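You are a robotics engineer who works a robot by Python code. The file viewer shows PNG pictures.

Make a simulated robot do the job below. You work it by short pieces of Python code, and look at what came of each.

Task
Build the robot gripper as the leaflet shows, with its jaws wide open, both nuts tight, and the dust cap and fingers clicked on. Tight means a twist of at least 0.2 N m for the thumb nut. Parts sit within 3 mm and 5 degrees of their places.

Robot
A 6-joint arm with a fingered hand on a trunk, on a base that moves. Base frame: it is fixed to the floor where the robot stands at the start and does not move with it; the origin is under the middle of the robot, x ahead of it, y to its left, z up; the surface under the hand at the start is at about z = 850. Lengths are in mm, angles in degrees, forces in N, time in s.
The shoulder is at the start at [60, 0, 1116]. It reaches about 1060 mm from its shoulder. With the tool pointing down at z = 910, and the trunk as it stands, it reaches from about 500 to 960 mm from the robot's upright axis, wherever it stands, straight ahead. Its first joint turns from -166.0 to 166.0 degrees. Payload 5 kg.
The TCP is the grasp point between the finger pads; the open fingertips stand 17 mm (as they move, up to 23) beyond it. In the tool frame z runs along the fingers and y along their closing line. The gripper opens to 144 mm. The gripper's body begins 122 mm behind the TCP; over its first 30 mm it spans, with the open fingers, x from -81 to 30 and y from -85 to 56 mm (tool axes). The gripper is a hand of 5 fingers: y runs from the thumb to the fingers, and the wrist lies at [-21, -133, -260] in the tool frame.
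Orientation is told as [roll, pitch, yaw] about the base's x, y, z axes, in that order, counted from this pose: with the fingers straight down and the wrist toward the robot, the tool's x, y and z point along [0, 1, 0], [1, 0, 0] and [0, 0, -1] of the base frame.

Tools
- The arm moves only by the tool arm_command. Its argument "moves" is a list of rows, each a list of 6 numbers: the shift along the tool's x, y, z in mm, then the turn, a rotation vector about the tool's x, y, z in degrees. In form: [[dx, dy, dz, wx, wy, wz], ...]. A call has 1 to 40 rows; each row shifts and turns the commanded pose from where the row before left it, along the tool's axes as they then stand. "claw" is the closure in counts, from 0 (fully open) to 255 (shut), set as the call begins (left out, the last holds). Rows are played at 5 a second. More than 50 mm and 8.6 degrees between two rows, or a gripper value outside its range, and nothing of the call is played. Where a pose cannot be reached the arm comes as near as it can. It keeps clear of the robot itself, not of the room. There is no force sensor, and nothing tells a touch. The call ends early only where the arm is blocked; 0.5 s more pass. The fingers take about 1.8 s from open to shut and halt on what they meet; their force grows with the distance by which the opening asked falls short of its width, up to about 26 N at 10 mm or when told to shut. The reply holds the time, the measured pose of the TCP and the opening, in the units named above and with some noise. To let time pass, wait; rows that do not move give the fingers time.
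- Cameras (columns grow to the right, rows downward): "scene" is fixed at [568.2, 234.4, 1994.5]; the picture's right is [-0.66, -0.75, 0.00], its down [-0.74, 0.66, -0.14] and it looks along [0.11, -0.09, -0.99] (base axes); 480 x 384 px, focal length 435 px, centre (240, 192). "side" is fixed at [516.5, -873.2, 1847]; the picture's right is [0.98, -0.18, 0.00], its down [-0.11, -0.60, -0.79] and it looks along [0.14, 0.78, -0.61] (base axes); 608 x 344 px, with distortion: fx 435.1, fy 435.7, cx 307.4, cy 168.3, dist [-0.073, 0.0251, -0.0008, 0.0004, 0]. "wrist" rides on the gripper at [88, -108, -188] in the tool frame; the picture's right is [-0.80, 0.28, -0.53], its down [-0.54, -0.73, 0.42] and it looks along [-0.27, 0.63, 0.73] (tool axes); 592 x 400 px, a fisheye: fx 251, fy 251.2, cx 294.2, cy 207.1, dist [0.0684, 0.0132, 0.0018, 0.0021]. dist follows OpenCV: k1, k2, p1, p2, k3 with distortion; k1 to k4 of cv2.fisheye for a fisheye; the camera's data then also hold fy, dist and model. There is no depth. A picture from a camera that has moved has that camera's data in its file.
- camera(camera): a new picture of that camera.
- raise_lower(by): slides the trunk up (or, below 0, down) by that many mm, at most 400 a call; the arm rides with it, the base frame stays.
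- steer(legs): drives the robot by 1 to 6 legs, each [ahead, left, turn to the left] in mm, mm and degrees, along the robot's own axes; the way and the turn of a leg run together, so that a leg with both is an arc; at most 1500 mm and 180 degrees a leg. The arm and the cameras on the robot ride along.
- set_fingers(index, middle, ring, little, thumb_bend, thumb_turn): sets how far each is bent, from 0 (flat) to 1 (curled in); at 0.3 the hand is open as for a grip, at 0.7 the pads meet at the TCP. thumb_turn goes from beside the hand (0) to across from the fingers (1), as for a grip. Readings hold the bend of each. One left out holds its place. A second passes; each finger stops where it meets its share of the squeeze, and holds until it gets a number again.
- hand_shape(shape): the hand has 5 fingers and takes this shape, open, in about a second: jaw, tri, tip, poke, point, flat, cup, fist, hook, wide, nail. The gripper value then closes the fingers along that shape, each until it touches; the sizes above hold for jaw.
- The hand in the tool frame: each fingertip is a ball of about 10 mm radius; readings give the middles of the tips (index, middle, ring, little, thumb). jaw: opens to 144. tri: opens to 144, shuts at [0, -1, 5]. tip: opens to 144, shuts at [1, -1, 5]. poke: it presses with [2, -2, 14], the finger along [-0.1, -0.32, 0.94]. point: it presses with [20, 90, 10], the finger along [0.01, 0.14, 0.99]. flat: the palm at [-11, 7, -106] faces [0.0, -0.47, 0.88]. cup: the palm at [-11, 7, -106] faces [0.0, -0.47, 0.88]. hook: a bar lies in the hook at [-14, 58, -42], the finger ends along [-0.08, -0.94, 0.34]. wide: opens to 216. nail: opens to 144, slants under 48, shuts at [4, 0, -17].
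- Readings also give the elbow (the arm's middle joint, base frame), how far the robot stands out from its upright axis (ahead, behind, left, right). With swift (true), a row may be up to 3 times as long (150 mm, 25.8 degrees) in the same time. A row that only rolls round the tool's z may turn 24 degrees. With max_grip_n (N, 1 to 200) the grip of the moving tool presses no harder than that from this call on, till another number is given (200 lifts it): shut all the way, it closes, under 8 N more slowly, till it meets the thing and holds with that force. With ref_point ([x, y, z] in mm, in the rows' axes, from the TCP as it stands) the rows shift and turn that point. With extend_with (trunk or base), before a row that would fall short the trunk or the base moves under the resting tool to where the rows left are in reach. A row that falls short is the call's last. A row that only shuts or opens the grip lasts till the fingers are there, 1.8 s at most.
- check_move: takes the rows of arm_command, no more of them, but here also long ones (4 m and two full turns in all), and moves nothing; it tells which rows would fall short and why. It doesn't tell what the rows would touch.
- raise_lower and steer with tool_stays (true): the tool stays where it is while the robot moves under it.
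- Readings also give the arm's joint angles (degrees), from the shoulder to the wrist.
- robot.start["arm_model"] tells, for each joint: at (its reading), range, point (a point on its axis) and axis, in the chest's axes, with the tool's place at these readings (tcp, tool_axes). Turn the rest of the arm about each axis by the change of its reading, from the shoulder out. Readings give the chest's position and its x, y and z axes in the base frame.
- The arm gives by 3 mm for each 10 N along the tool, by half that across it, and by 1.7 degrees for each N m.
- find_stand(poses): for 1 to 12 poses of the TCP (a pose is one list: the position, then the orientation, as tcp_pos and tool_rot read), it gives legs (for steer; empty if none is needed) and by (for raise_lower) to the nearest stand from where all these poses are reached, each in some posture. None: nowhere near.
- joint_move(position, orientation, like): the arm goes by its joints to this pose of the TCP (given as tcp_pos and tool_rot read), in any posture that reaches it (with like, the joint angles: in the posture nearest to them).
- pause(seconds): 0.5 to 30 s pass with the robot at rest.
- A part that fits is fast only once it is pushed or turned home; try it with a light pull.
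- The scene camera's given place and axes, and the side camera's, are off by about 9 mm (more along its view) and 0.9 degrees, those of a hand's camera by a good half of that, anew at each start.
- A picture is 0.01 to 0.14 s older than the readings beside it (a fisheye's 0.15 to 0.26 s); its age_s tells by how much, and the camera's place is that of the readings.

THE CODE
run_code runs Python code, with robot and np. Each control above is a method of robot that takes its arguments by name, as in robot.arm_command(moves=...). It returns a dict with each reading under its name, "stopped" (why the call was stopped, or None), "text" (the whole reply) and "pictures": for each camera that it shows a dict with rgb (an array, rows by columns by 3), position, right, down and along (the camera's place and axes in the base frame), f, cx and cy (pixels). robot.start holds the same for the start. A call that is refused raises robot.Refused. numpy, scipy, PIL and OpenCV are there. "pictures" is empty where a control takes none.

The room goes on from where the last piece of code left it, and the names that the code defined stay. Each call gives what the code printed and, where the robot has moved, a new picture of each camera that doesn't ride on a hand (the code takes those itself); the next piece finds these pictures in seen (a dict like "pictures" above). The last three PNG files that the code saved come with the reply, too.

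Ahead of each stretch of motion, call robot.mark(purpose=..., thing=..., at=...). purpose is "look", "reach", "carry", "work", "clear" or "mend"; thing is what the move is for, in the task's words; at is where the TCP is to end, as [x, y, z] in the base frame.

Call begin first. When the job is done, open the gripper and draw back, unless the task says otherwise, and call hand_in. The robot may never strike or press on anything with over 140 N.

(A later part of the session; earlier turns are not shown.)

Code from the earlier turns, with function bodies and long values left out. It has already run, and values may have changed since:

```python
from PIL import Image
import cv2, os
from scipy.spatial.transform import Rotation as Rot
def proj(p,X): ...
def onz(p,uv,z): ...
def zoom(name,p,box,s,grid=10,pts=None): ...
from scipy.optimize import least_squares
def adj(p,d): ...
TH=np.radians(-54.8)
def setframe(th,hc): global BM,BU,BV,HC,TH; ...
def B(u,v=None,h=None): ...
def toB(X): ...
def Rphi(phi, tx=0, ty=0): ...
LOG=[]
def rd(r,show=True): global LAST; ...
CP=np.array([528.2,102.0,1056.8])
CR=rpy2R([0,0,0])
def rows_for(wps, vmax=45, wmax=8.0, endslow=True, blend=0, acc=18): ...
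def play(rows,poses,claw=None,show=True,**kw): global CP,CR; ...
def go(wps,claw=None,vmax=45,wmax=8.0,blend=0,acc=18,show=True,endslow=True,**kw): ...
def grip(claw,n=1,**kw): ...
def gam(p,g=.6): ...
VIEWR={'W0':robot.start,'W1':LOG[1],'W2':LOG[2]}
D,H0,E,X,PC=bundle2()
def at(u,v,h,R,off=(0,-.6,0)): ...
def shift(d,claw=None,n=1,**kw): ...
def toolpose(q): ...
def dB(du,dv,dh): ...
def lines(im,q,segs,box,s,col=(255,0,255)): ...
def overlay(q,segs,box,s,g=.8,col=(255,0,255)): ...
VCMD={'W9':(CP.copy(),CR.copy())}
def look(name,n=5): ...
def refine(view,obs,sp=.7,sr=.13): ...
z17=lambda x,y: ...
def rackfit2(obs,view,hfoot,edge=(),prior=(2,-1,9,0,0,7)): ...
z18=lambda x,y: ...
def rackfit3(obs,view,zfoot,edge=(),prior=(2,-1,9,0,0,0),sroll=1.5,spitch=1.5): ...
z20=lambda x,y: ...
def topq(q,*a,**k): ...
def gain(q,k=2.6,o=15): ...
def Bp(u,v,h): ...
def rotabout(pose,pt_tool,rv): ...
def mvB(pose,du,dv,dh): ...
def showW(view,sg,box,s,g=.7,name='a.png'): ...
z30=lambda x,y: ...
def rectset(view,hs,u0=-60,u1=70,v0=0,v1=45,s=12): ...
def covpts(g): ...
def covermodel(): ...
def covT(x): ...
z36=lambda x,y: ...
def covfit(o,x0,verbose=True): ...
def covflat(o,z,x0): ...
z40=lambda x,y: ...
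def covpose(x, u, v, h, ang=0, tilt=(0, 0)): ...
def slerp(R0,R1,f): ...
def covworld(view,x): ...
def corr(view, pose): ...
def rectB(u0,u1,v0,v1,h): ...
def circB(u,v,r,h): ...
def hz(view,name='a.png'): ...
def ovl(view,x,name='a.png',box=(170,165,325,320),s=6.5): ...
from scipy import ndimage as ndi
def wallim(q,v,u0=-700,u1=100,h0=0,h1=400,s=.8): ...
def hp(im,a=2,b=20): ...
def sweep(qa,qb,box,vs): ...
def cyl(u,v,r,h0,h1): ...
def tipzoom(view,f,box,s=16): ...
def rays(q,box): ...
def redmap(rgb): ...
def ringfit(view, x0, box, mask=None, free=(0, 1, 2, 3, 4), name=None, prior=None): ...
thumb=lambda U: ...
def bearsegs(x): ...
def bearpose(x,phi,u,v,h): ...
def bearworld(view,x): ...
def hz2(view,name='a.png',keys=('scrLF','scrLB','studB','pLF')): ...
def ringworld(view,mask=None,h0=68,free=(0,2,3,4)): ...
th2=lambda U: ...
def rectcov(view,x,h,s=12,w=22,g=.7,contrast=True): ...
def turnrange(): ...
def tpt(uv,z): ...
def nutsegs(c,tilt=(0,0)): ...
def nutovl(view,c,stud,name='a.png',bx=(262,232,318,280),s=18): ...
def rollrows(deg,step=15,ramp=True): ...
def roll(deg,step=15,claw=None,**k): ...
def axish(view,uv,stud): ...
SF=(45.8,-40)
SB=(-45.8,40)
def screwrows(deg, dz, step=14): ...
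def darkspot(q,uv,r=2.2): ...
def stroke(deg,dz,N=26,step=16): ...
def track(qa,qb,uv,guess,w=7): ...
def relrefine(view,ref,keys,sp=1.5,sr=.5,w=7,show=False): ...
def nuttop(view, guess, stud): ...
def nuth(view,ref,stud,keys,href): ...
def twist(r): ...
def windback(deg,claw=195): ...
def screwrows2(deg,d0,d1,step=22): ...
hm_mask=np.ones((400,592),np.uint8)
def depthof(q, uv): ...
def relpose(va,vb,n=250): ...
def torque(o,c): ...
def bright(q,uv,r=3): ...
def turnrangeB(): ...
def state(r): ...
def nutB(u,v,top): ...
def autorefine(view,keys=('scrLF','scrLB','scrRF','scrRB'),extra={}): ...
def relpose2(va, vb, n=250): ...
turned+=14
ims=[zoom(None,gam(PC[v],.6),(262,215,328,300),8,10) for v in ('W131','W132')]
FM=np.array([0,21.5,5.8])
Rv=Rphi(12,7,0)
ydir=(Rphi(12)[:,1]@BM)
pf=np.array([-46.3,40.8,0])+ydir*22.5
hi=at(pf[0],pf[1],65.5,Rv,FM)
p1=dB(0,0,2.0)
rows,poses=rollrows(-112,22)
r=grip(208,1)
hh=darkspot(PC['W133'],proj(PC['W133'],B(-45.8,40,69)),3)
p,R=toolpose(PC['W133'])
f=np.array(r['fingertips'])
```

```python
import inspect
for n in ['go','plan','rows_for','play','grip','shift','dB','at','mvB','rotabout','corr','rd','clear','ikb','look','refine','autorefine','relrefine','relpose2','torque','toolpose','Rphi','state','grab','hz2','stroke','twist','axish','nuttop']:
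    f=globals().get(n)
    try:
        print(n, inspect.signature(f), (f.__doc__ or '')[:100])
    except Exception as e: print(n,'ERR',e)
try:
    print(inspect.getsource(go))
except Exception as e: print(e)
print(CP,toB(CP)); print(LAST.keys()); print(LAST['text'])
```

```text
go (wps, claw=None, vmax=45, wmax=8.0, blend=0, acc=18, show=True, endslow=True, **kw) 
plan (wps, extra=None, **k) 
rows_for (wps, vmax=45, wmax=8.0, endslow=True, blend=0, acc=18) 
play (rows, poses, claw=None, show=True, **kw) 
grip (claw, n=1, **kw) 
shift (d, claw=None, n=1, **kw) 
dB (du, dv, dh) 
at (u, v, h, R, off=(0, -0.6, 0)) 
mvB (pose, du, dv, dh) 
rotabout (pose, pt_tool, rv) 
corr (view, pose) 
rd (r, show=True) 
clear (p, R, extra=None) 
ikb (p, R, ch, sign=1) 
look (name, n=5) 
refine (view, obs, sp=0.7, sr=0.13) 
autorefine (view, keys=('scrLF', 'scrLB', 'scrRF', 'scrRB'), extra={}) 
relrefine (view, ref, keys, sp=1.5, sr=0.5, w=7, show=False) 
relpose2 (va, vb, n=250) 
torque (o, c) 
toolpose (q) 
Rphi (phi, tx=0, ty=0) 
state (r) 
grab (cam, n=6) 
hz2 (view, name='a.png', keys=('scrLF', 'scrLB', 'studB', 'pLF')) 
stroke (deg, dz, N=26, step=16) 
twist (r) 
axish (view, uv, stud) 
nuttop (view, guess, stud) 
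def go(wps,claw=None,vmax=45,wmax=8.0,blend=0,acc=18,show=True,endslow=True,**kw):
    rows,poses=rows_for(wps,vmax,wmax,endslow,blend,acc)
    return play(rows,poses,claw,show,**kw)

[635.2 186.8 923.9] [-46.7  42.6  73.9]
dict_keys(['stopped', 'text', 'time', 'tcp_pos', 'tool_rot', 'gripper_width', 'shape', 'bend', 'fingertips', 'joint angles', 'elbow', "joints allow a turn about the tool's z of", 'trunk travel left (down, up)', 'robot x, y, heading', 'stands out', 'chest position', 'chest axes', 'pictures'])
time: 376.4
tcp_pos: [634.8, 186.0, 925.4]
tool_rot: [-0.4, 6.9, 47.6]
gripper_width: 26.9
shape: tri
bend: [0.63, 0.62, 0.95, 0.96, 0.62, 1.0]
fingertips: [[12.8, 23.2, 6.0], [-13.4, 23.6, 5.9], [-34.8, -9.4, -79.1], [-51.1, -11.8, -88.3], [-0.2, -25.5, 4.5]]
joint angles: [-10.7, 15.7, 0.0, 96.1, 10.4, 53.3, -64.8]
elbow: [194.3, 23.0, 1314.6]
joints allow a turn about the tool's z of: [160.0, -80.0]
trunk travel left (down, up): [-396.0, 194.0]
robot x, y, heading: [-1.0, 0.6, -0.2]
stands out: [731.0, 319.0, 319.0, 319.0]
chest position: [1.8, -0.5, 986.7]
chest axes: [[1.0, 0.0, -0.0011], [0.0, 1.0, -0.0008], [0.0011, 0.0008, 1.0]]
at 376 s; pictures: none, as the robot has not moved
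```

```python
robot.mark(purpose='work',thing='thumb nut',at=B(-44,29,69.4).tolist())
yh=CR[:,1].copy();yh[2]=0;yh/=np.linalg.norm(yh)
p0=CP.copy();R0v=CR.copy()
p1=p0+np.array([0,0,-4.5])-yh*2.5
p2=p0+np.array([0,0,-4.5])-yh*13
rows,poses=rows_for([(p1,CR),(p2,CR)],vmax=3,acc=3)
r=play(rows+[[0]*6],poses+[poses[-1]],max_grip_n=26);state(r)
look('W134')
o=relpose2('W133','W134')
dc=CR.T@(CP-VCMD['W133'][0]);print('cmd',dc,'lag',o[:3]-dc,o[3:])
Image.fromarray(np.clip(gam(PC['W134'],.8)['rgb'],0,255).astype(np.uint8)).resize((1184,800),Image.BICUBIC).save('a.png')
```

```text
t 378.3 B [-44.7  32.1  70.3] phi 12.4 rp [-0.3, 6.5] w 27.7 q [-9.9, 14.3, 0.0, 98.6, 11.8, 52.3, -66.2] stop None
   err(B) meas-cmd [-0.7  2.2  0.9] rot(tool) [-0.5 -0.4 -0.4]
   tips [12.6 25.8  6. ] [-11.4  26.1   5.7] [ -0.2 -25.5   4.5] twist 0.8 tool err [ 0.2  2.2 -1.2]
W133 -> W134 79 pts, tool shift [0.39, -10.43, 4.28] turn [-0.196, 0.03, 0.048] median res 0.06
cmd [  0.  -12.4   6.1] lag [ 0.4  1.9 -1.8] [-0.2  0.   0. ]
at 378 s; pictures: scene, side, a.png
```

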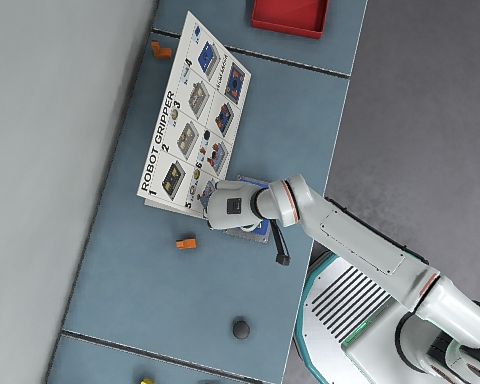

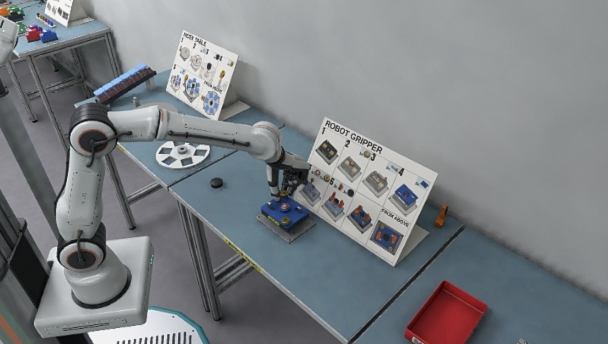

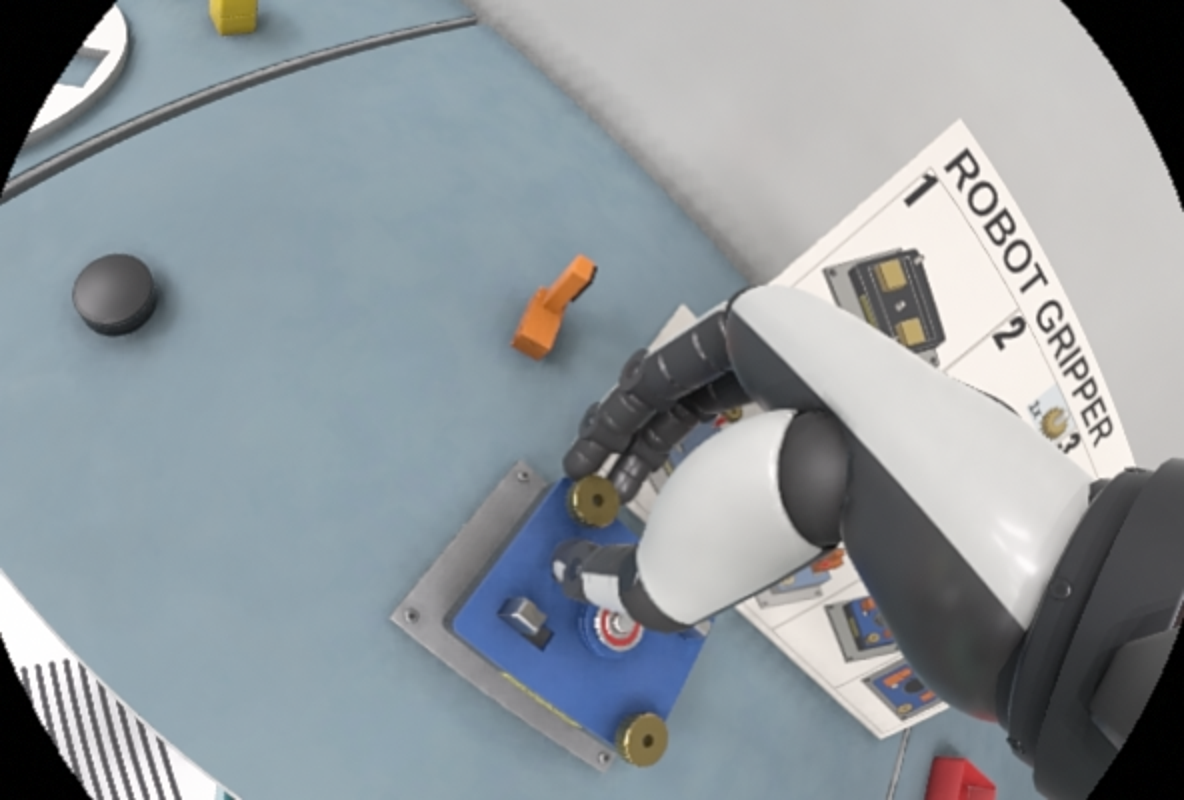

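```python
def swing(pose,deg,axis_uv):
    c=B(axis_uv[0],axis_uv[1],0);M=Rot.from_euler('z',-deg,degrees=True).as_matrix()
    p=pose[0]-c;return (c+M@p,M@pose[1])
# commanded frame is offset from the seen one by about (-0.5,+1.2)
ax=(-46.3,41.2)
pa=(CP-yh*4.5,CR.copy())
rows,poses=rows_for([pa],vmax=2.5,acc=2.5)
r=play(rows+[[0]*6],poses+[poses[-1]]);state(r)
look('W135');o=relpose2('W133','W135')
dc=CR.T@(CP-VCMD['W133'][0]);print('cmd',dc,'lag',o[:3]-dc,o[3:])
```

```text
t 379.4 B [-44.7  30.4  71. ] phi 12.6 rp [-0.5, 6.3] w 28.6 q [-9.7, 13.8, 0.0, 99.1, 12.3, 52.0, -66.7] stop None
   err(B) meas-cmd [-1.7  4.9  1.6] rot(tool) [-0.7 -0.6 -0.6]
   tips [12.4 25.5  6.2] [-12.1  26.7   6.7] [ -0.2 -25.5   4.5] twist 0.4 tool err [ 0.6  4.9 -2.2]
W133 -> W135 79 pts, tool shift [0.1, -11.42, 4.31] turn [-0.521, -0.14, 0.008] median res 0.04
cmd [  0.  -16.8   6.6] lag [ 0.1  5.4 -2.3] [-0.5 -0.1  0. ]
at 379 s; pictures: scene, side
```

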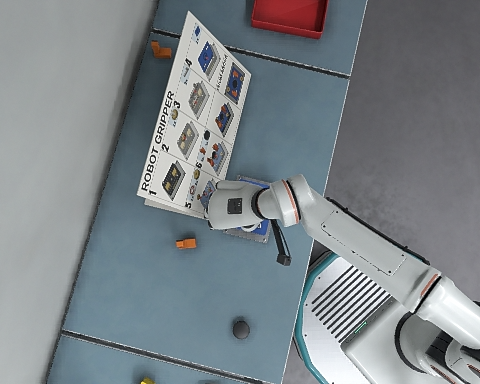

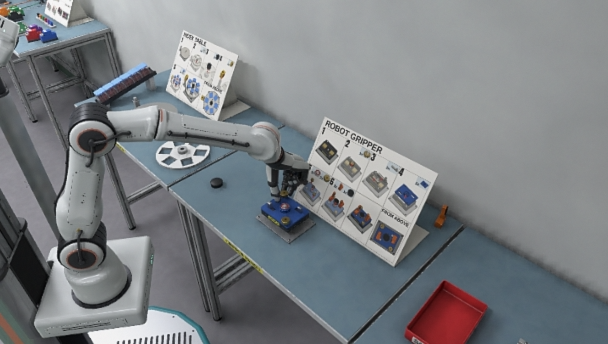

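```python
pA,RA=toolpose(PC['W133'])
def truepose(o):
    RB=RA@Rot.from_rotvec(np.radians(o[3:])).as_matrix();return pA+RB@o[:3],RB
pT,RT=truepose(o);print(toB(pT))
for i in (0,1,4):
    b=toB(pT+RT@np.array(LAST['fingertips'][i]));print(b,'to axis',np.hypot(b[0]+45.8,b[1]-40))
print('nut in tool',RT.T@(B(-45.8,40,62)-pT))
Image.fromarray(zoom(None,gam(PC['W135'],.7),(250,190,350,300),8)).save('a.png')
```

```text
[-43.7  29.8  71.2]
[-61.1  51.2  62.1] to axis 18.972942844374884
[-37.5  57.7  61.7] to axis 19.53244371046632
[-37.8   4.7  69.6] to axis 36.21328787355084
nut in tool [-0.1 11.3  8. ]
at 379 s; pictures: a.png
```

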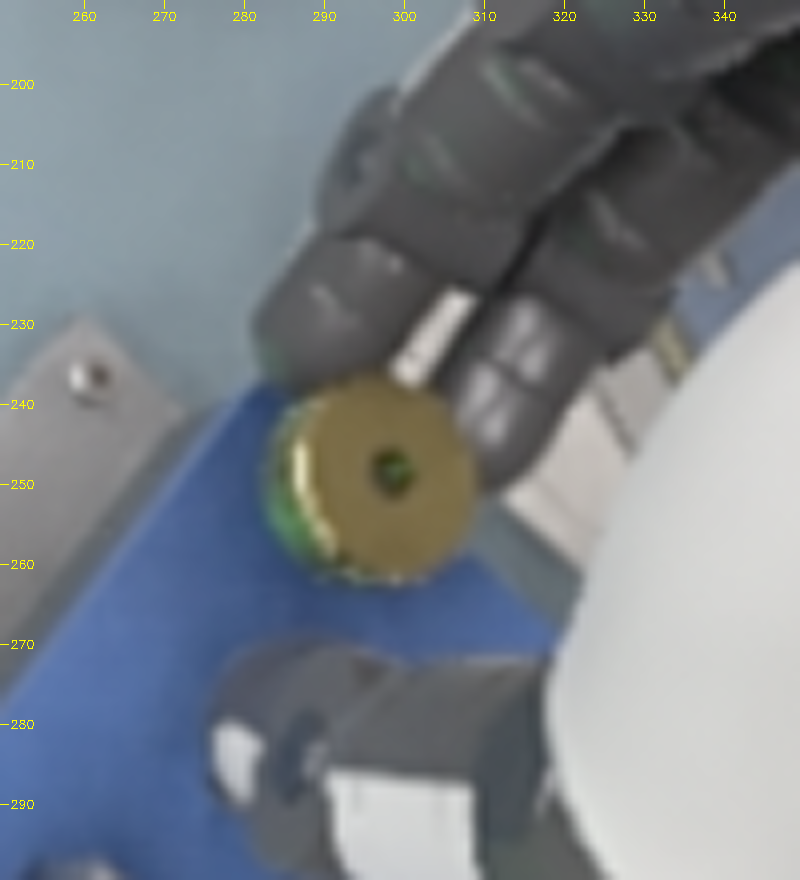

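```python
P0=(CP.copy(),CR.copy())
wps=[swing(P0,a,ax) for a in (5,10,15,20)]
rows,poses=rows_for(wps,vmax=10,wmax=4,acc=10)
r=play(rows+[[0]*6]*2,poses+[poses[-1]]*2);state(r)
look('W136');o=relpose2('W133','W136')
def lagof(o,ref='W133'):
    c0,R0_=VCMD[ref];dc=CR.T@(CP-c0);dR=R0_.T@CR
    lr=np.degrees(Rot.from_matrix(dR.T@Rot.from_rotvec(np.radians(o[3:])).as_matrix()).as_rotvec())
    return np.r_[o[:3]-dc,lr]
lg=lagof(o);print('lag',lg.round(3).tolist())
pT,RT=truepose(o);c=RT.T@(B(-45.8,40,62)-pT);print('nut in tool',c);torque(lg,c)
for i in (0,1,4):
    b=toB(pT+RT@np.array(LAST['fingertips'][i]));print(b,'to axis',np.hypot(b[0]+45.8,b[1]-40))
Image.fromarray(zoom(None,gam(PC['W136'],.7),(250,190,350,300),8)).save('a.png')
```

```text
t 381.5 B [-49.3  30.6  73.2] phi -7.1 rp [-0.1, 6.1] w 27.7 q [-13.2, 10.2, 0.0, 103.8, 1.6, 42.3, -33.9] stop None
   err(B) meas-cmd [-0.7  5.2  3.8] rot(tool) [-0.9 -0.2 -0.9]
   tips [11.7 21.5  4.2] [-13.4  21.4   3.3] [ -0.2 -25.5   4.5] twist -0.7 tool err [ 1.4  4.6 -4.4]
W133 -> W136 42 pts, tool shift [2.11, -9.09, 4.84] turn [-0.916, 2.447, 19.477] median res 0.02
lag [2.614, 7.619, -1.744, -0.888, 0.165, -0.393]
nut in tool [-2.7  9.   7.5]
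force on hand [17.4, 50.8] moment at TCP -0.231 about the nut -0.062 N m
[-58.5  54.4  63.9] to axis 19.21847858837265
[-33.6  51.3  64.9] to axis 16.656767780851187
[-52.4   6.5  68.6] to axis 34.111830895324886
at 381 s; pictures: scene, side, a.png
```

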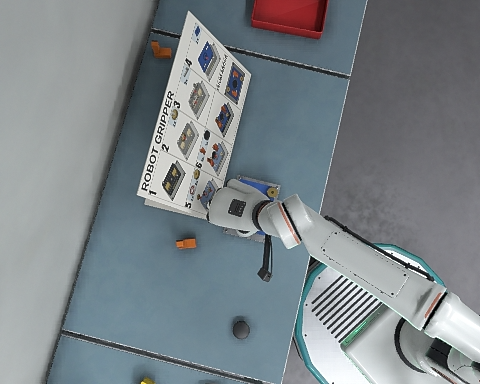

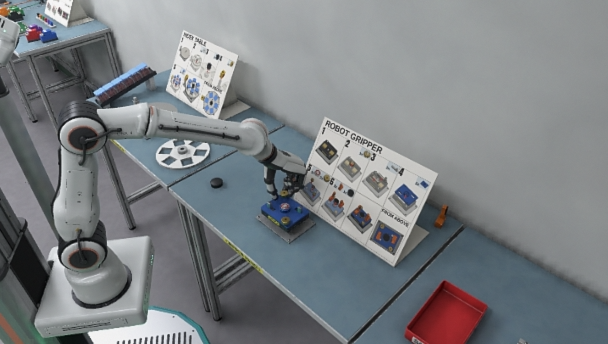

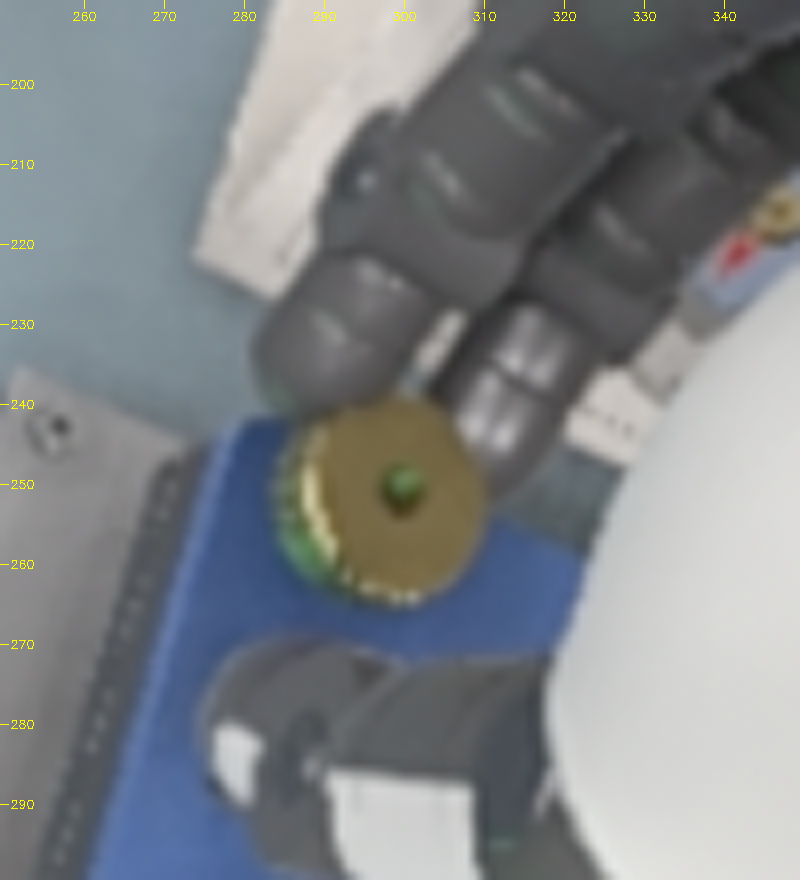

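```python
yh=CR[:,1].copy();yh[2]=0;yh/=np.linalg.norm(yh)
rows,poses=rows_for([(CP+yh*14,CR.copy())],vmax=6,acc=4)
r=play(rows+[[0]*6],poses+[poses[-1]]);state(r)
look('W137');o=relpose2('W137','W136')
def lag2(a,b):
    o=relpose2(a,b);c0,R0_=VCMD[a];c1,R1_=VCMD[b];dc=R1_.T@(c1-c0);dR=R0_.T@R1_
    lr=np.degrees(Rot.from_matrix(dR.T@Rot.from_rotvec(np.radians(o[3:])).as_matrix()).as_rotvec())
    return np.r_[o[:3]-dc,lr]
lg=lag2('W137','W136');print('lag',lg.round(3).tolist())
print(relpose2('W136','W137'))
torque(lg,c)
autorefine('W137')
Image.fromarray(zoom(None,gam(PC['W137'],.7),(250,190,350,300),8)).save('a.png')
```

```text
t 382.8 B [-47.   37.9  71.2] phi -7.3 rp [-0.2, 6.6] w 23.8 q [-13.5, 12.1, 0.0, 101.5, 0.3, 43.3, -32.9] stop None
   err(B) meas-cmd [-0.3 -1.3  1.8] rot(tool) [-0.4 -0.3 -0.7]
   tips [11.1 19.7  5.2] [-11.7  16.2   3.6] [ -0.2 -25.5   4.5] twist -0.1 tool err [ 0.1 -1.6 -1.6]
W137 -> W136 82 pts, tool shift [2.47, -7.58, -0.92] turn [-0.58, 0.015, -0.2] median res 0.03
W137 -> W136 82 pts, tool shift [2.47, -7.58, -0.92] turn [-0.58, 0.015, -0.2] median res 0.03
lag [2.466, 6.314, -2.623, -0.58, 0.015, -0.2]
W136 -> W137 82 pts, tool shift [-2.42, 7.72, 0.89] turn [0.565, -0.023, 0.219] median res 0.03
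[-2.4  7.7  0.9  0.6 -0.   0.2]
force on hand [16.4, 42.1] moment at TCP -0.118 about the nut -0.143 N m
['scrLF', 'scrLB', 'scrRF'] W137 corr [-0.3  0.3  0.6 -0.  -0.1  0. ] res 0.5347457133831313 tool [-46.1  37.6  70.2] cmd [-46.7  39.2  69.4]
at 383 s; pictures: scene, side, a.png
```

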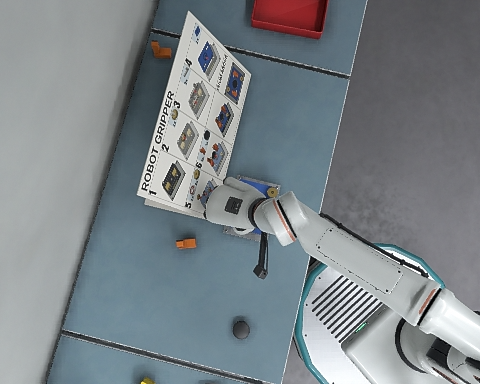

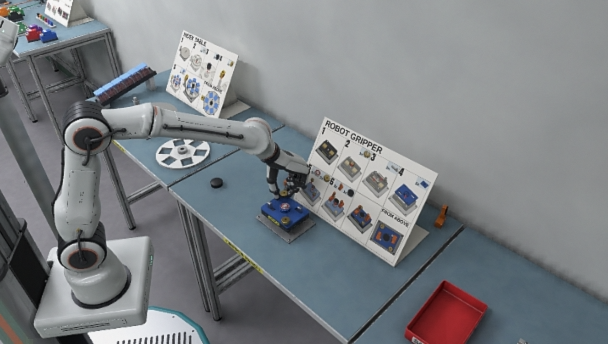

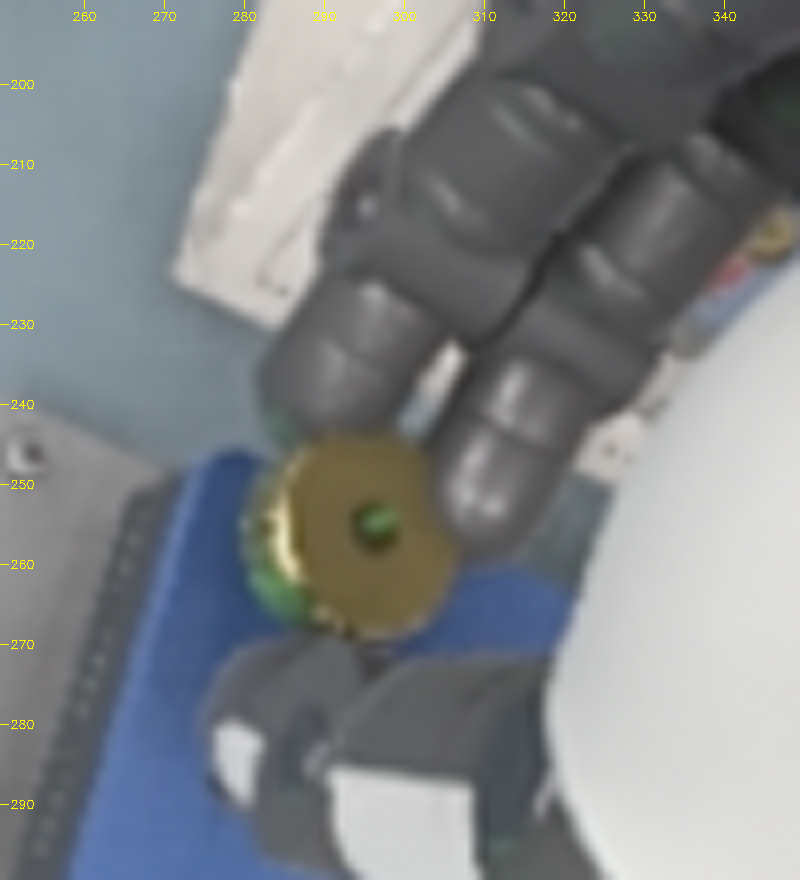

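```python
for i,r in enumerate(LOG):
    if r['time']<205:continue
    f=np.array(r['fingertips']);b=toB(r['tcp_pos'])
    print(i,r['time'],'%.1f %.1f %.1f'%tuple(b),'phi %.1f'%(((r['tool_rot'][2]-np.degrees(TH)-90)+180)%360-180),r['shape'],'w',r['gripper_width'],'tw %.1f'%twist(r),'z',f[0,2],f[1,2],f[4,2],'y',f[0,1],f[1,1],f[4,1],[k for k,v in VIEWR.items() if v is r])
```

```text
99 207.4 42.7 -39.0 70.9 phi 84.0 tri w 32.5 tw 0.1 z 6.0 5.0 4.7 y 25.7 27.3 -29.0 ['W83']
100 213.4 45.7 -39.7 70.5 phi -170.2 tri w 15.8 tw -1.0 z 5.0 4.7 3.1 y 13.4 14.2 -20.7 ['W84']
101 218.5 43.2 -38.4 71.6 phi 84.1 tri w 33.4 tw 0.1 z 6.2 5.1 3.5 y 26.5 26.7 -28.1 ['W85']
102 223.9 44.8 -39.3 69.9 phi -170.0 tri w 9.1 tw -1.2 z 6.3 5.5 4.1 y 10.4 11.1 -19.3 ['W86']
103 229.0 44.1 -38.4 70.4 phi 84.3 tri w 33.8 tw -0.3 z 5.8 5.4 4.1 y 26.0 27.1 -28.6 ['W87']
104 234.3 46.5 -39.2 71.3 phi -170.0 tri w 12.8 tw -2.3 z 6.4 5.3 4.2 y 15.0 15.1 -19.9 ['W88']
105 239.4 44.5 -39.1 70.3 phi 84.5 tri w 32.8 tw 0.0 z 6.0 6.4 3.5 y 25.9 26.8 -27.6 ['W89']
106 245.1 50.8 -38.0 79.8 phi -169.4 tri w 7.7 tw -4.6 z 3.4 4.9 1.8 y 1.9 16.7 -11.0 ['W90']
107 245.8 43.2 -38.9 77.4 phi -169.6 tri w 26.8 tw 0.2 z 6.4 4.6 3.6 y 22.8 26.3 -26.6 []
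108 250.0 43.3 -40.4 71.1 phi 84.4 tri w 34.4 tw -0.6 z 5.4 4.5 5.1 y 26.1 27.2 -29.3 ['W91']
109 251.9 42.8 -40.4 70.9 phi 84.3 tri w 16.5 tw -0.5 z 5.4 4.7 4.4 y 13.1 13.8 -22.5 ['W92']
110 253.4 43.9 -38.7 69.4 phi 54.8 tri w 15.3 tw 6.5 z 4.9 5.5 3.0 y 12.3 15.7 -21.9 ['W93']
111 255.3 38.8 -39.9 71.4 phi 38.5 tri w 11.0 tw -10.3 z 3.4 4.9 3.2 y 7.4 15.0 -15.8 ['W94']
112 257.0 43.7 -38.3 70.5 phi 38.5 tri w 37.7 tw 0.0 z 6.2 5.6 3.6 y 28.0 28.3 -29.9 ['W95']
113 258.3 45.6 -40.2 70.5 phi 38.5 tri w 17.0 tw -0.0 z 5.6 5.1 4.7 y 15.0 18.3 -21.6 []
114 260.1 42.0 -38.9 70.0 phi 2.8 tri w 15.5 tw 3.4 z 4.4 6.1 4.1 y 13.6 19.0 -19.7 ['W96']
115 262.0 45.3 -40.3 70.6 phi 2.4 tri w 38.4 tw 0.9 z 6.7 6.5 3.7 y 31.2 28.9 -29.8 ['W97']
116 266.2 -205.3 320.0 46.7 phi 3.3 tri w 37.9 tw 0.9 z 6.0 5.3 4.6 y 28.2 29.6 -30.7 ['W98']
117 267.5 -204.6 320.1 17.4 phi 3.3 tri w 38.0 tw 0.9 z 6.0 5.3 4.6 y 28.2 29.6 -30.7 []
118 268.8 -204.8 320.0 17.5 phi 3.3 tri w 16.9 tw 0.5 z 6.8 5.3 4.2 y 16.5 16.2 -23.9 ['W99']
119 270.4 -203.6 311.1 49.2 phi 3.3 tri w 15.8 tw -0.3 z 6.2 5.1 3.7 y 17.1 17.5 -21.4 ['W100']
120 273.9 -44.4 40.8 89.3 phi 90.5 tri w 15.6 tw 0.1 z 6.3 4.4 3.7 y 15.9 16.2 -21.4 ['W101']
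121 275.0 -45.6 41.2 83.0 phi 90.3 tri w 17.3 tw 1.0 z 4.8 4.4 3.9 y 14.9 16.2 -21.8 ['W102']
122 276.8 -46.6 41.4 75.2 phi 90.3 tri w 16.4 tw 0.6 z 5.5 5.2 4.4 y 15.8 15.7 -22.1 ['W103']
123 280.6 -47.0 41.5 75.3 phi -122.5 tri w 15.7 tw -0.1 z 5.7 5.2 3.7 y 16.1 17.7 -20.5 ['W104']
124 285.3 -47.2 41.8 74.0 phi 94.2 tri w 33.8 tw -0.4 z 5.8 5.4 3.8 y 26.9 27.0 -28.5 ['W105']
125 290.1 -47.2 39.3 72.1 phi -122.8 tri w 14.8 tw 0.3 z 6.6 5.9 3.9 y 16.3 14.5 -21.1 []
126 294.9 -46.4 42.1 71.5 phi 94.4 tri w 35.3 tw 0.5 z 5.1 5.0 4.3 y 27.7 27.6 -29.0 ['W106']
127 299.7 -47.8 38.8 71.0 phi -122.6 tri w 14.7 tw 0.1 z 6.1 6.6 4.2 y 15.8 14.7 -21.3 []
128 304.5 -47.3 41.4 71.8 phi 94.5 tri w 34.4 tw -0.5 z 5.7 6.6 4.6 y 27.4 27.0 -28.6 ['W107']
129 309.7 -47.2 41.2 71.3 phi -122.6 tri w 15.0 tw -0.6 z 6.2 6.1 4.1 y 15.2 16.5 -19.6 []
130 314.9 -47.7 41.3 71.3 phi 94.3 tri w 33.9 tw 0.7 z 5.9 5.2 4.1 y 26.9 26.4 -29.5 ['W108']
131 319.6 -48.1 41.6 70.0 phi -122.3 tri w 12.3 tw -1.8 z 7.0 4.7 4.9 y 14.2 14.1 -18.2 []
132 324.4 -48.5 41.8 69.9 phi 94.5 tri w 35.6 tw 0.7 z 6.8 5.6 4.4 y 27.1 26.7 -28.0 ['W109']
133 329.1 -47.4 41.7 70.4 phi -122.3 tri w 12.0 tw -1.2 z 5.0 5.2 3.6 y 13.0 14.9 -17.5 []
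134 333.8 -45.7 40.6 71.1 phi 94.7 tri w 35.0 tw -2.6 z 5.7 6.9 3.7 y 27.1 26.5 -28.3 ['W110']
135 335.5 -45.9 40.6 70.0 phi 94.5 tri w 13.9 tw -0.6 z 6.7 6.1 4.7 y 17.1 15.6 -20.5 ['W111']
136 337.1 -47.2 40.3 72.0 phi 24.5 tri w 13.9 tw 1.1 z 5.2 6.1 4.1 y 16.3 15.6 -19.5 ['W112']
137 339.0 -47.7 40.6 71.8 phi -45.3 tri w 13.5 tw -0.7 z 5.0 6.1 3.5 y 16.6 15.6 -20.0 ['W113']
138 340.7 -47.4 42.1 69.6 phi -115.2 tri w 13.6 tw -3.9 z 3.3 3.8 2.9 y 12.4 13.3 -16.2 ['W114']
139 345.5 -46.5 41.1 71.1 phi 93.6 tri w 34.0 tw -1.2 z 6.1 6.4 4.5 y 27.2 27.1 -27.8 ['W115']
140 347.2 -46.4 40.6 70.7 phi 93.5 tri w 9.3 tw -0.7 z 5.3 3.7 3.0 y 10.9 12.9 -16.9 ['W116']
141 348.7 -43.9 40.5 71.7 phi 38.5 tri w 8.2 tw 3.9 z 6.2 3.8 2.6 y 11.7 11.0 -16.4 ['W117']
142 350.4 -47.8 40.9 70.9 phi 38.6 tri w 36.6 tw 1.4 z 6.3 4.8 4.0 y 27.5 27.7 -29.7 ['W120']
143 351.6 -46.1 40.5 71.0 phi 38.6 tri w 10.0 tw 0.2 z 5.1 6.1 3.1 y 12.2 14.1 -20.3 []
144 353.6 -41.1 39.0 71.5 phi 2.6 tri w 4.9 tw 7.3 z 7.0 0.8 1.7 y 15.1 3.2 -12.5 ['W121']
145 355.3 -46.5 39.7 70.6 phi 2.7 tri w 36.2 tw 1.9 z 5.4 6.2 4.6 y 27.2 27.4 -30.8 ['W122']
146 356.6 -46.3 42.3 71.2 phi 2.6 tri w 11.9 tw -0.1 z 5.5 4.5 4.7 y 13.1 12.6 -19.6 ['W123']
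147 358.4 -45.8 40.6 71.6 phi -42.4 tri w 9.2 tw 3.8 z 6.2 4.9 3.8 y 12.6 10.3 -16.3 ['W124']
148 360.1 -48.1 41.0 71.3 phi -42.3 tri w 37.0 tw 1.3 z 6.3 5.1 4.1 y 27.7 27.7 -28.4 ['W126']
149 361.4 -46.4 39.6 70.6 phi -42.3 tri w 14.5 tw 1.2 z 6.0 6.3 3.7 y 15.3 15.5 -21.2 ['W127']
150 363.0 -46.8 40.1 70.6 phi -82.4 tri w 9.4 tw 2.2 z 6.0 3.4 2.9 y 11.3 10.7 -17.2 ['W128']
151 365.3 -50.4 36.6 72.8 phi -123.2 tri w 3.7 tw 8.0 z 7.6 2.8 1.5 y 15.0 4.4 -7.6 ['W129']
152 366.8 -46.6 38.5 71.8 phi -94.6 tri w 39.4 tw 0.4 z 5.8 5.8 3.7 y 28.7 30.4 -30.0 []
153 367.1 -46.8 38.5 71.9 phi -94.6 tri w 39.1 tw 0.2 z 5.8 6.2 3.8 y 28.7 29.1 -29.9 ['W130']
154 368.6 -48.3 39.9 70.3 phi -94.6 tri w 14.5 tw -0.9 z 4.6 5.2 5.4 y 17.6 16.3 -19.8 ['W131']
155 370.6 -49.2 36.1 73.1 phi -108.9 tri w 3.5 tw 5.7 z 7.4 -0.6 2.5 y 15.6 -1.2 -13.0 ['W132']
156 371.2 -48.9 36.3 73.5 phi -108.9 tri w 5.7 tw 6.7 z 8.6 -0.8 3.5 y 17.1 -1.6 -16.3 []
157 373.9 -47.3 40.3 71.7 phi 3.6 tri w 37.6 tw -1.1 z 5.9 5.5 4.4 y 28.6 27.6 -30.1 []
158 375.5 -46.5 41.5 75.5 phi 12.6 tri w 37.6 tw -0.8 z 5.9 5.3 4.4 y 28.6 28.8 -30.1 []
159 376.4 -46.2 41.9 75.4 phi 12.6 tri w 26.9 tw -0.1 z 6.0 5.9 4.5 y 23.2 23.6 -25.5 ['W133']
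160 378.3 -44.7 32.1 70.3 phi 12.4 tri w 27.7 tw 0.8 z 6.0 5.7 4.5 y 25.8 26.1 -25.5 ['W134']
161 379.4 -44.7 30.4 71.0 phi 12.6 tri w 28.6 tw 0.4 z 6.2 6.7 4.5 y 25.5 26.7 -25.5 ['W135']
162 381.5 -49.3 30.6 73.2 phi -7.1 tri w 27.7 tw -0.7 z 4.2 3.3 4.5 y 21.5 21.4 -25.5 ['W136']
163 382.8 -47.0 37.9 71.2 phi -7.3 tri w 23.8 tw -0.1 z 5.2 3.6 4.5 y 19.7 16.2 -25.5 ['W137']
at 383 s; pictures: none, as the robot has not moved
```

```python
def ballring(q,c,r):
    d=c-q['position'];d/=np.linalg.norm(d);a=np.cross(d,[0,0,1]);a/=np.linalg.norm(a);b=np.cross(d,a)
    t=np.linspace(0,2*np.pi,25);return c+r*(np.outer(np.cos(t),a)+np.outer(np.sin(t),b))
ims=[]
for v in ('W135','W137'):
    if v=='W135':autorefine(v)
    q=PC[v];p,R=toolpose(q);f=np.array(VIEWR[v]['fingertips']);box=(265,215,335,305)
    im=overlay(q,cyl(-45.8,40,13,52.3,68.1),box,10,.7)
    im=lines(im,q,[ballring(q,p+R@f[i],8) for i in (0,1,4)]+[ballring(q,p+R@f[i],.5) for i in (0,1,4)],np.array(box),10,(0,255,255))
    ims.append(im)
Image.fromarray(np.hstack(ims)).save('a.png')
```

```text
['scrLF', 'scrLB', 'scrRF'] W135 corr [-0.7  0.3  0.2 -0.  -0.1  0. ] res 0.3455521962837622 tool [-43.8  30.1  71.1] cmd [-43.   25.5  69.4]
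at 383 s; pictures: a.png
```

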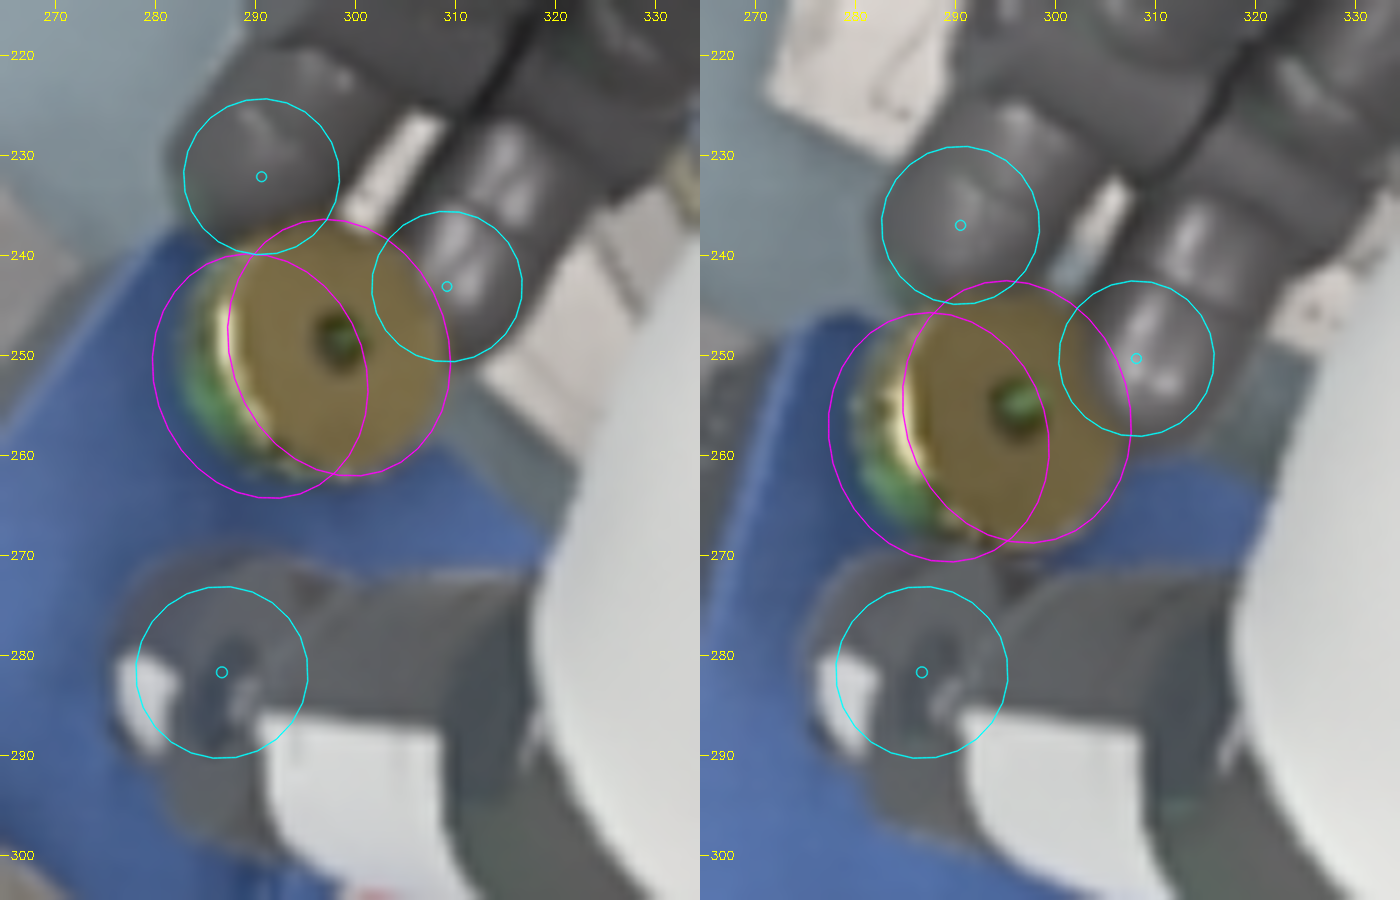

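```python
print(SF,SB)
def nt(v,stud,h=69):
    q=PC[v];g=proj(q,B(stud[0],stud[1],h));return nuttop(v,g,stud)
for v in ['W83','W85','W87','W89','W91','W95','W97']:
    try:
        autorefine(v);nt(v,SF,70)
    except Exception as e:print(v,e)
print()
for v in ['W105','W106','W107','W108','W109','W110','W115','W120','W122','W126','W130','W133','W137']:
    try:
        autorefine(v);nt(v,SB,70);nt(v,SF,69)
    except Exception as e:print(v,e)
```

```text
(45.8, -40) (-45.8, 40)
['scrRF'] W83 corr [-0.4  0.3 -0.2 -0.1 -0.1  0. ] res 0.10585622805311345 tool [ 44.5 -39.7  70.5] cmd [ 42.1 -39.8  70.9]
   hole [296.62, 258.83] W83 nut top h 70.84 miss [0.39, 0.37]
['scrRF'] W85 corr [-0.1  0.3 -0.1 -0.1 -0.  -0. ] res 0.0834639360847973 tool [ 45.3 -38.7  71.4] cmd [ 42.1 -39.8  70.9]
   hole [295.48, 257.84] W85 nut top h 70.97 miss [0.36, 0.35]
['scrRF'] W87 corr [ 0.2 -0.   0.   0.   0.  -0. ] res 0.0530654492793019 tool [ 45.4 -38.9  70.6] cmd [ 42.1 -39.8  70.9]
   hole [295.39, 258.03] W87 nut top h 69.65 miss [0.46, 0.45]
['scrRF'] W89 corr [-0.1 -0.4  0.1  0.1 -0.   0. ] res 0.11448913964534313 tool [ 44.6 -39.2  71.1] cmd [ 42.1 -39.8  70.9]
   hole [294.9, 258.99] W89 nut top h 69.24 miss [0.33, 0.32]
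['scrRF'] W91 corr [-0.1  0.3 -0.1 -0.  -0.  -0. ] res 0.07317541029510721 tool [ 44.9 -40.2  70.8] cmd [ 42.1 -39.8  70.6]
   hole [295.75, 258.85] W91 nut top h 69.09 miss [0.17, 0.16]
['scrLF'] W95 corr [-0.5  0.4 -0.1 -0.1 -0.1 -0. ] res 0.13429589685623 tool [ 44.5 -39.3  69.8] cmd [ 42.1 -39.8  70.6]
   hole [296.13, 259.12] W95 nut top h 68.64 miss [0.01, -0.0]
['scrLF', 'scrLB'] W97 corr [-0.7  0.5 -0.1 -0.1 -0.2 -0. ] res 0.23933974996259622 tool [ 45.4 -41.5  70.2] cmd [ 43.2 -41.2  70.2]
   hole [296.83, 256.81] W97 nut top h 68.84 miss [0.21, -0.16]

['scrLF', 'scrRF', 'scrRB'] W105 corr [-0.  -0.2 -0.4  0.  -0.   0.1] res 2.085232257762158 tool [-46.8  42.3  73.5] cmd [-49.1  41.1  72.8]
   hole [294.29, 257.04] W105 nut top h 73.06 miss [0.05, 0.08]
   hole [165.0, 296.84] W105 nut top h 69.78 miss [0.02, 0.12]
['scrLF', 'scrRF', 'scrRB'] W106 corr [ 0.  -0.2  0.1  0.1 -0.  -0.1] res 0.428426143455539 tool [-46.1  41.7  71.8] cmd [-49.1  41.1  72.1]
   hole [294.99, 256.83] W106 nut top h 71.34 miss [0.05, 0.07]
   hole [165.93, 295.2] W106 nut top h 68.77 miss [0.02, 0.12]
['scrLF', 'scrRF', 'scrRB'] W107 corr [ 0.2 -0.3 -0.2  0.1  0.   0.1] res 1.7049535346877747 tool [-46.3  41.   72.4] cmd [-49.1  41.1  71.4]
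   hole [295.54, 257.49] W107 nut top h 72.01 miss [0.11, 0.16]
   hole [166.45, 296.02] W107 nut top h 69.61 miss [0.0, 0.02]
['scrLF', 'scrRF', 'scrRB'] W108 corr [ 0.  -0.1 -0.3  0.   0.   0.1] res 2.2693964323385956 tool [-46.8  41.   71.9] cmd [-49.1  41.1  70.7]
   hole [295.38, 257.2] W108 nut top h 71.95 miss [-0.23, -0.32]
   hole [166.47, 297.22] W108 nut top h 70.06 miss [-0.01, -0.07]
['scrLF', 'scrRF', 'scrRB'] W109 corr [-0.7 -0.3 -0.8  0.1 -0.1  0.1] res 2.448443937598853 tool [-46.5  40.6  71.3] cmd [-49.1  41.1  70.4]
   hole [295.7, 257.92] W109 nut top h 70.67 miss [0.14, 0.2]
   hole [166.95, 296.82] W109 nut top h 68.36 miss [0.03, 0.17]
['scrLF', 'scrRF', 'scrRB'] W110 corr [ 0.2 -0.4 -0.1  0.1  0.1  0.1] res 1.8529943360733512 tool [-46.   40.3  71.6] cmd [-49.1  41.1  70. ]
   hole [295.95, 257.36] W110 nut top h 70.98 miss [-0.06, -0.08]
   hole [167.64, 296.09] W110 nut top h 69.22 miss [0.02, 0.11]
['scrLF', 'scrRF', 'scrRB'] W115 corr [ 0.1 -0.3 -0.2  0.1  0.   0.1] res 1.745090147002827 tool [-46.7  40.6  71.7] cmd [-49.1  41.1  70.4]
   hole [295.37, 257.86] W115 nut top h 70.86 miss [-0.09, -0.12]
   hole [167.83, 299.82] W115 nut top h 69.52 miss [0.07, 0.22]
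['scrLF', 'scrRB'] W120 corr [-0.1 -0.2 -2.2 -0.1  0.   0. ] res 0.4070057264977436 tool [-45.8  39.2  72.7] cmd [-49.1  41.1  70.2]
   hole [296.43, 258.02] W120 nut top h 70.76 miss [0.58, -0.02]
   hole [276.1, 391.94] W120 nut top h 70.92 miss [0.33, -0.46]
['scrLF', 'scrLB', 'scrRF'] W122 corr [-1.   0.   0.5  0.  -0.1  0.1] res 0.5351182451023817 tool [-46.4  39.2  69.7] cmd [-49.1  41.1  68.3]
   hole [296.78, 257.08] W122 nut top h 68.63 miss [-0.11, 0.08]
   hole [344.4, 370.27] W122 nut top h 68.62 miss [0.03, -0.16]
['scrLF', 'scrLB'] W126 corr [-0.4  0.3  0.2 -0.  -0.1  0. ] res 0.5353710240028704 tool [-47.1  40.   70.5] cmd [-48.8  41.1  70.8]
   hole [296.77, 257.12] W126 nut top h 69.01 miss [-0.05, 0.31]
   hole [378.51, 301.45] W126 nut top h 68.64 miss [0.26, 1.09]
['scrLB'] W130 corr [ 0.3  0.1  0.  -0.   0.  -0. ] res 0.08121977583516582 tool [-46.4  38.7  72.2] cmd [-46.8  40.3  71.2]
   hole [294.23, 257.74] W130 nut top h 69.02 miss [-0.52, -0.54]
   hole [359.94, 221.21] W130 nut top h 69.31 miss [-2.01, -2.15]
['scrLF', 'scrLB', 'scrRF'] W133 corr [-1.   0.   0.7  0.  -0.1  0. ] res 0.38422812192592914 tool [-46.2  41.4  74.2] cmd [-46.7  42.6  73.9]
   hole [293.22, 259.25] W133 nut top h 68.63 miss [-0.24, 0.17]
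   hole [317.53, 379.53] W133 nut top h 68.72 miss [0.0, -0.02]
['scrLF', 'scrLB', 'scrRF'] W137 corr [-0.3  0.3  0.6 -0.  -0.1  0. ] res 0.5347457133831313 tool [-46.1  37.6  70.2] cmd [-46.7  39.2  69.4]
   hole [296.34, 255.58] W137 nut top h 67.91 miss [0.02, -0.02]
   hole [351.21, 355.43] W137 nut top h 68.71 miss [-0.0, -0.55]
at 383 s; pictures: none, as the robot has not moved
```

```python
def nutcentre(v,stud):
    q=PC[v];g=q['rgb'][...,0].astype(float);x,y=proj(q,B(stud[0],stud[1],68.6))
    for it in range(2):
        x0,y0=int(round(x)),int(round(y));Y,X_=np.mgrid[y0-6:y0+7,x0-6:x0+7];G=g[y0-6:y0+7,x0-6:x0+7]
        d=np.hypot(X_-x,Y-y);ref=np.median(G[(d>4.3)&(d<6)]);w=np.clip((ref-G)/(0.25*ref),0,1)*(d<4.6)
        x,y=((w*X_).sum()/w.sum(),(w*Y).sum()/w.sum())
    return toB(onz(q,(x,y),B(0,0,68.6)[2]))
def unwrap(v,stud):
    q=PC[v];c=nutcentre(v,stud);A=np.radians(np.arange(0,360,.5))
    prof=[(r,68.6) for r in np.arange(10,13,.25)]+[(13,h) for h in np.arange(68.6,58,-.35)]
    P=np.array([[(c[0]+r*np.cos(a),c[1]+r*np.sin(a),h) for a in A] for r,h in prof])
    uv=proj(q,B(P.reshape(-1,3))).reshape(len(prof),len(A),2)
    return np.stack([ndi.map_coordinates(q['rgb'][...,k].astype(float),[uv[...,1],uv[...,0]],order=3) for k in range(3)],-1)
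vs=['W115','W120','W122','W126','W130','W133','W134','W135','W136','W137']
for v in ('W134','W136'):autorefine(v)
ims=[]
for v in vs:
    U=unwrap(v,SB);im=cv2.resize(np.clip(255*(np.clip(U,0,255)/255)**.7,0,255).astype(np.uint8),None,fx=2,fy=2,interpolation=cv2.INTER_LINEAR).copy()
    cv2.putText(im,v,(2,14),0,.5,(255,255,255),1);ims.append(im)
Image.fromarray(np.vstack(ims)).save('a.png')
```

```text
['scrLF', 'scrLB', 'scrRF'] W134 corr [-0.8  0.4  0.2 -0.1 -0.1  0. ] res 0.401831533765062 tool [-44.2  31.   70.6] cmd [-44.   29.9  69.4]
['scrLF', 'scrLB', 'scrRF'] W136 corr [-0.9 -0.2  1.2  0.1 -0.2  0. ] res 0.3782254623769745 tool [-48.9  31.3  71.2] cmd [-48.6  25.3  69.4]
at 383 s; pictures: a.png
```

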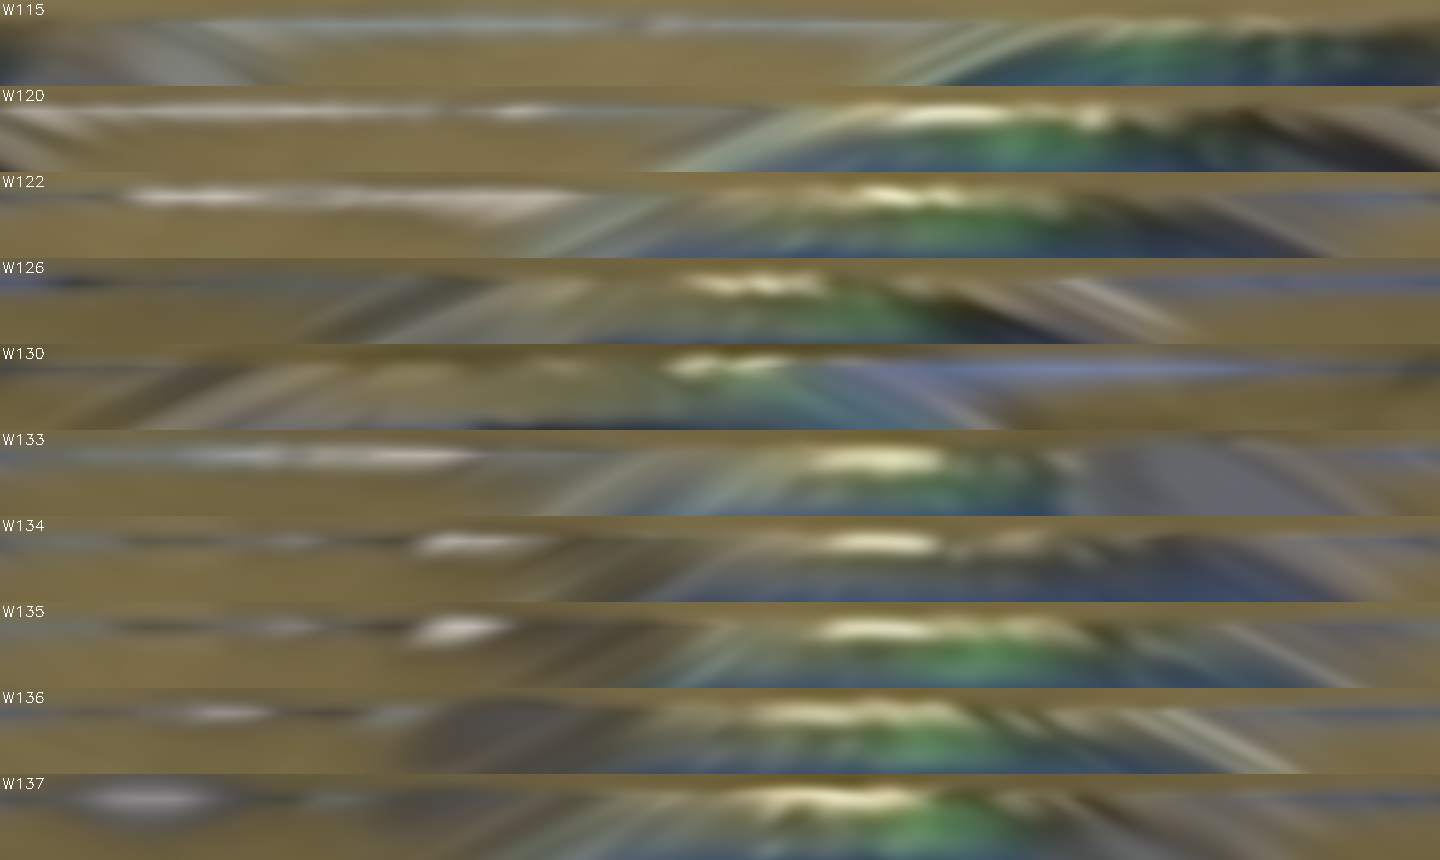

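```python
ax=(-46.35,41.3)
Rg=Rphi(-4)
pg=at(ax[0],ax[1],70.0,Rg,off=(0,-1.0,0))
rows,poses=rows_for([(CP+np.array([0,0,2.5]),slerp(CR,Rg,.4)) if False else (0.5*(CP+pg[0])+np.array([0,0,2.0]),Rot.from_rotvec(.5*Rot.from_matrix(Rg@CR.T).as_rotvec()).as_matrix()@CR),pg],vmax=10,wmax=3,acc=10)
r=play([[0]*6]+rows,[(CP,CR)]+poses,claw=186,max_grip_n=14);state(r)
look('W138');autorefine('W138');nt('W138',SB)
p,R=toolpose(PC['W138']);print('nut in tool',R.T@(B(-45.8,40,65)-p))
```

```text
t 384.5 B [-47.   41.9  71.7] phi -3.5 rp [-0.1, -0.1] w 38.9 q [-11.7, 9.2, 0.0, 107.3, 14.9, 34.9, -45.8] stop None
   err(B) meas-cmd [-0.7 -0.4  1.7] rot(tool) [-0.1 -0.1 -0.5]
   tips [12. 29.  6.] [-11.3  29.    5.3] [ -0.2 -30.2   3.9] twist 0.5 tool err [ 0.6 -0.4 -1.7]
['scrLF', 'scrLB', 'scrRF'] W138 corr [-0.4  0.7  0.2 -0.1 -0.1 -0. ] res 0.4028421566916336 tool [-45.8  40.8  70.2] cmd [-46.3  42.3  70. ]
   hole [295.44, 258.38] W138 nut top h 68.45 miss [-0.12, 0.11]
nut in tool [-0.1 -0.8  5.2]
at 384 s; pictures: scene, side
```

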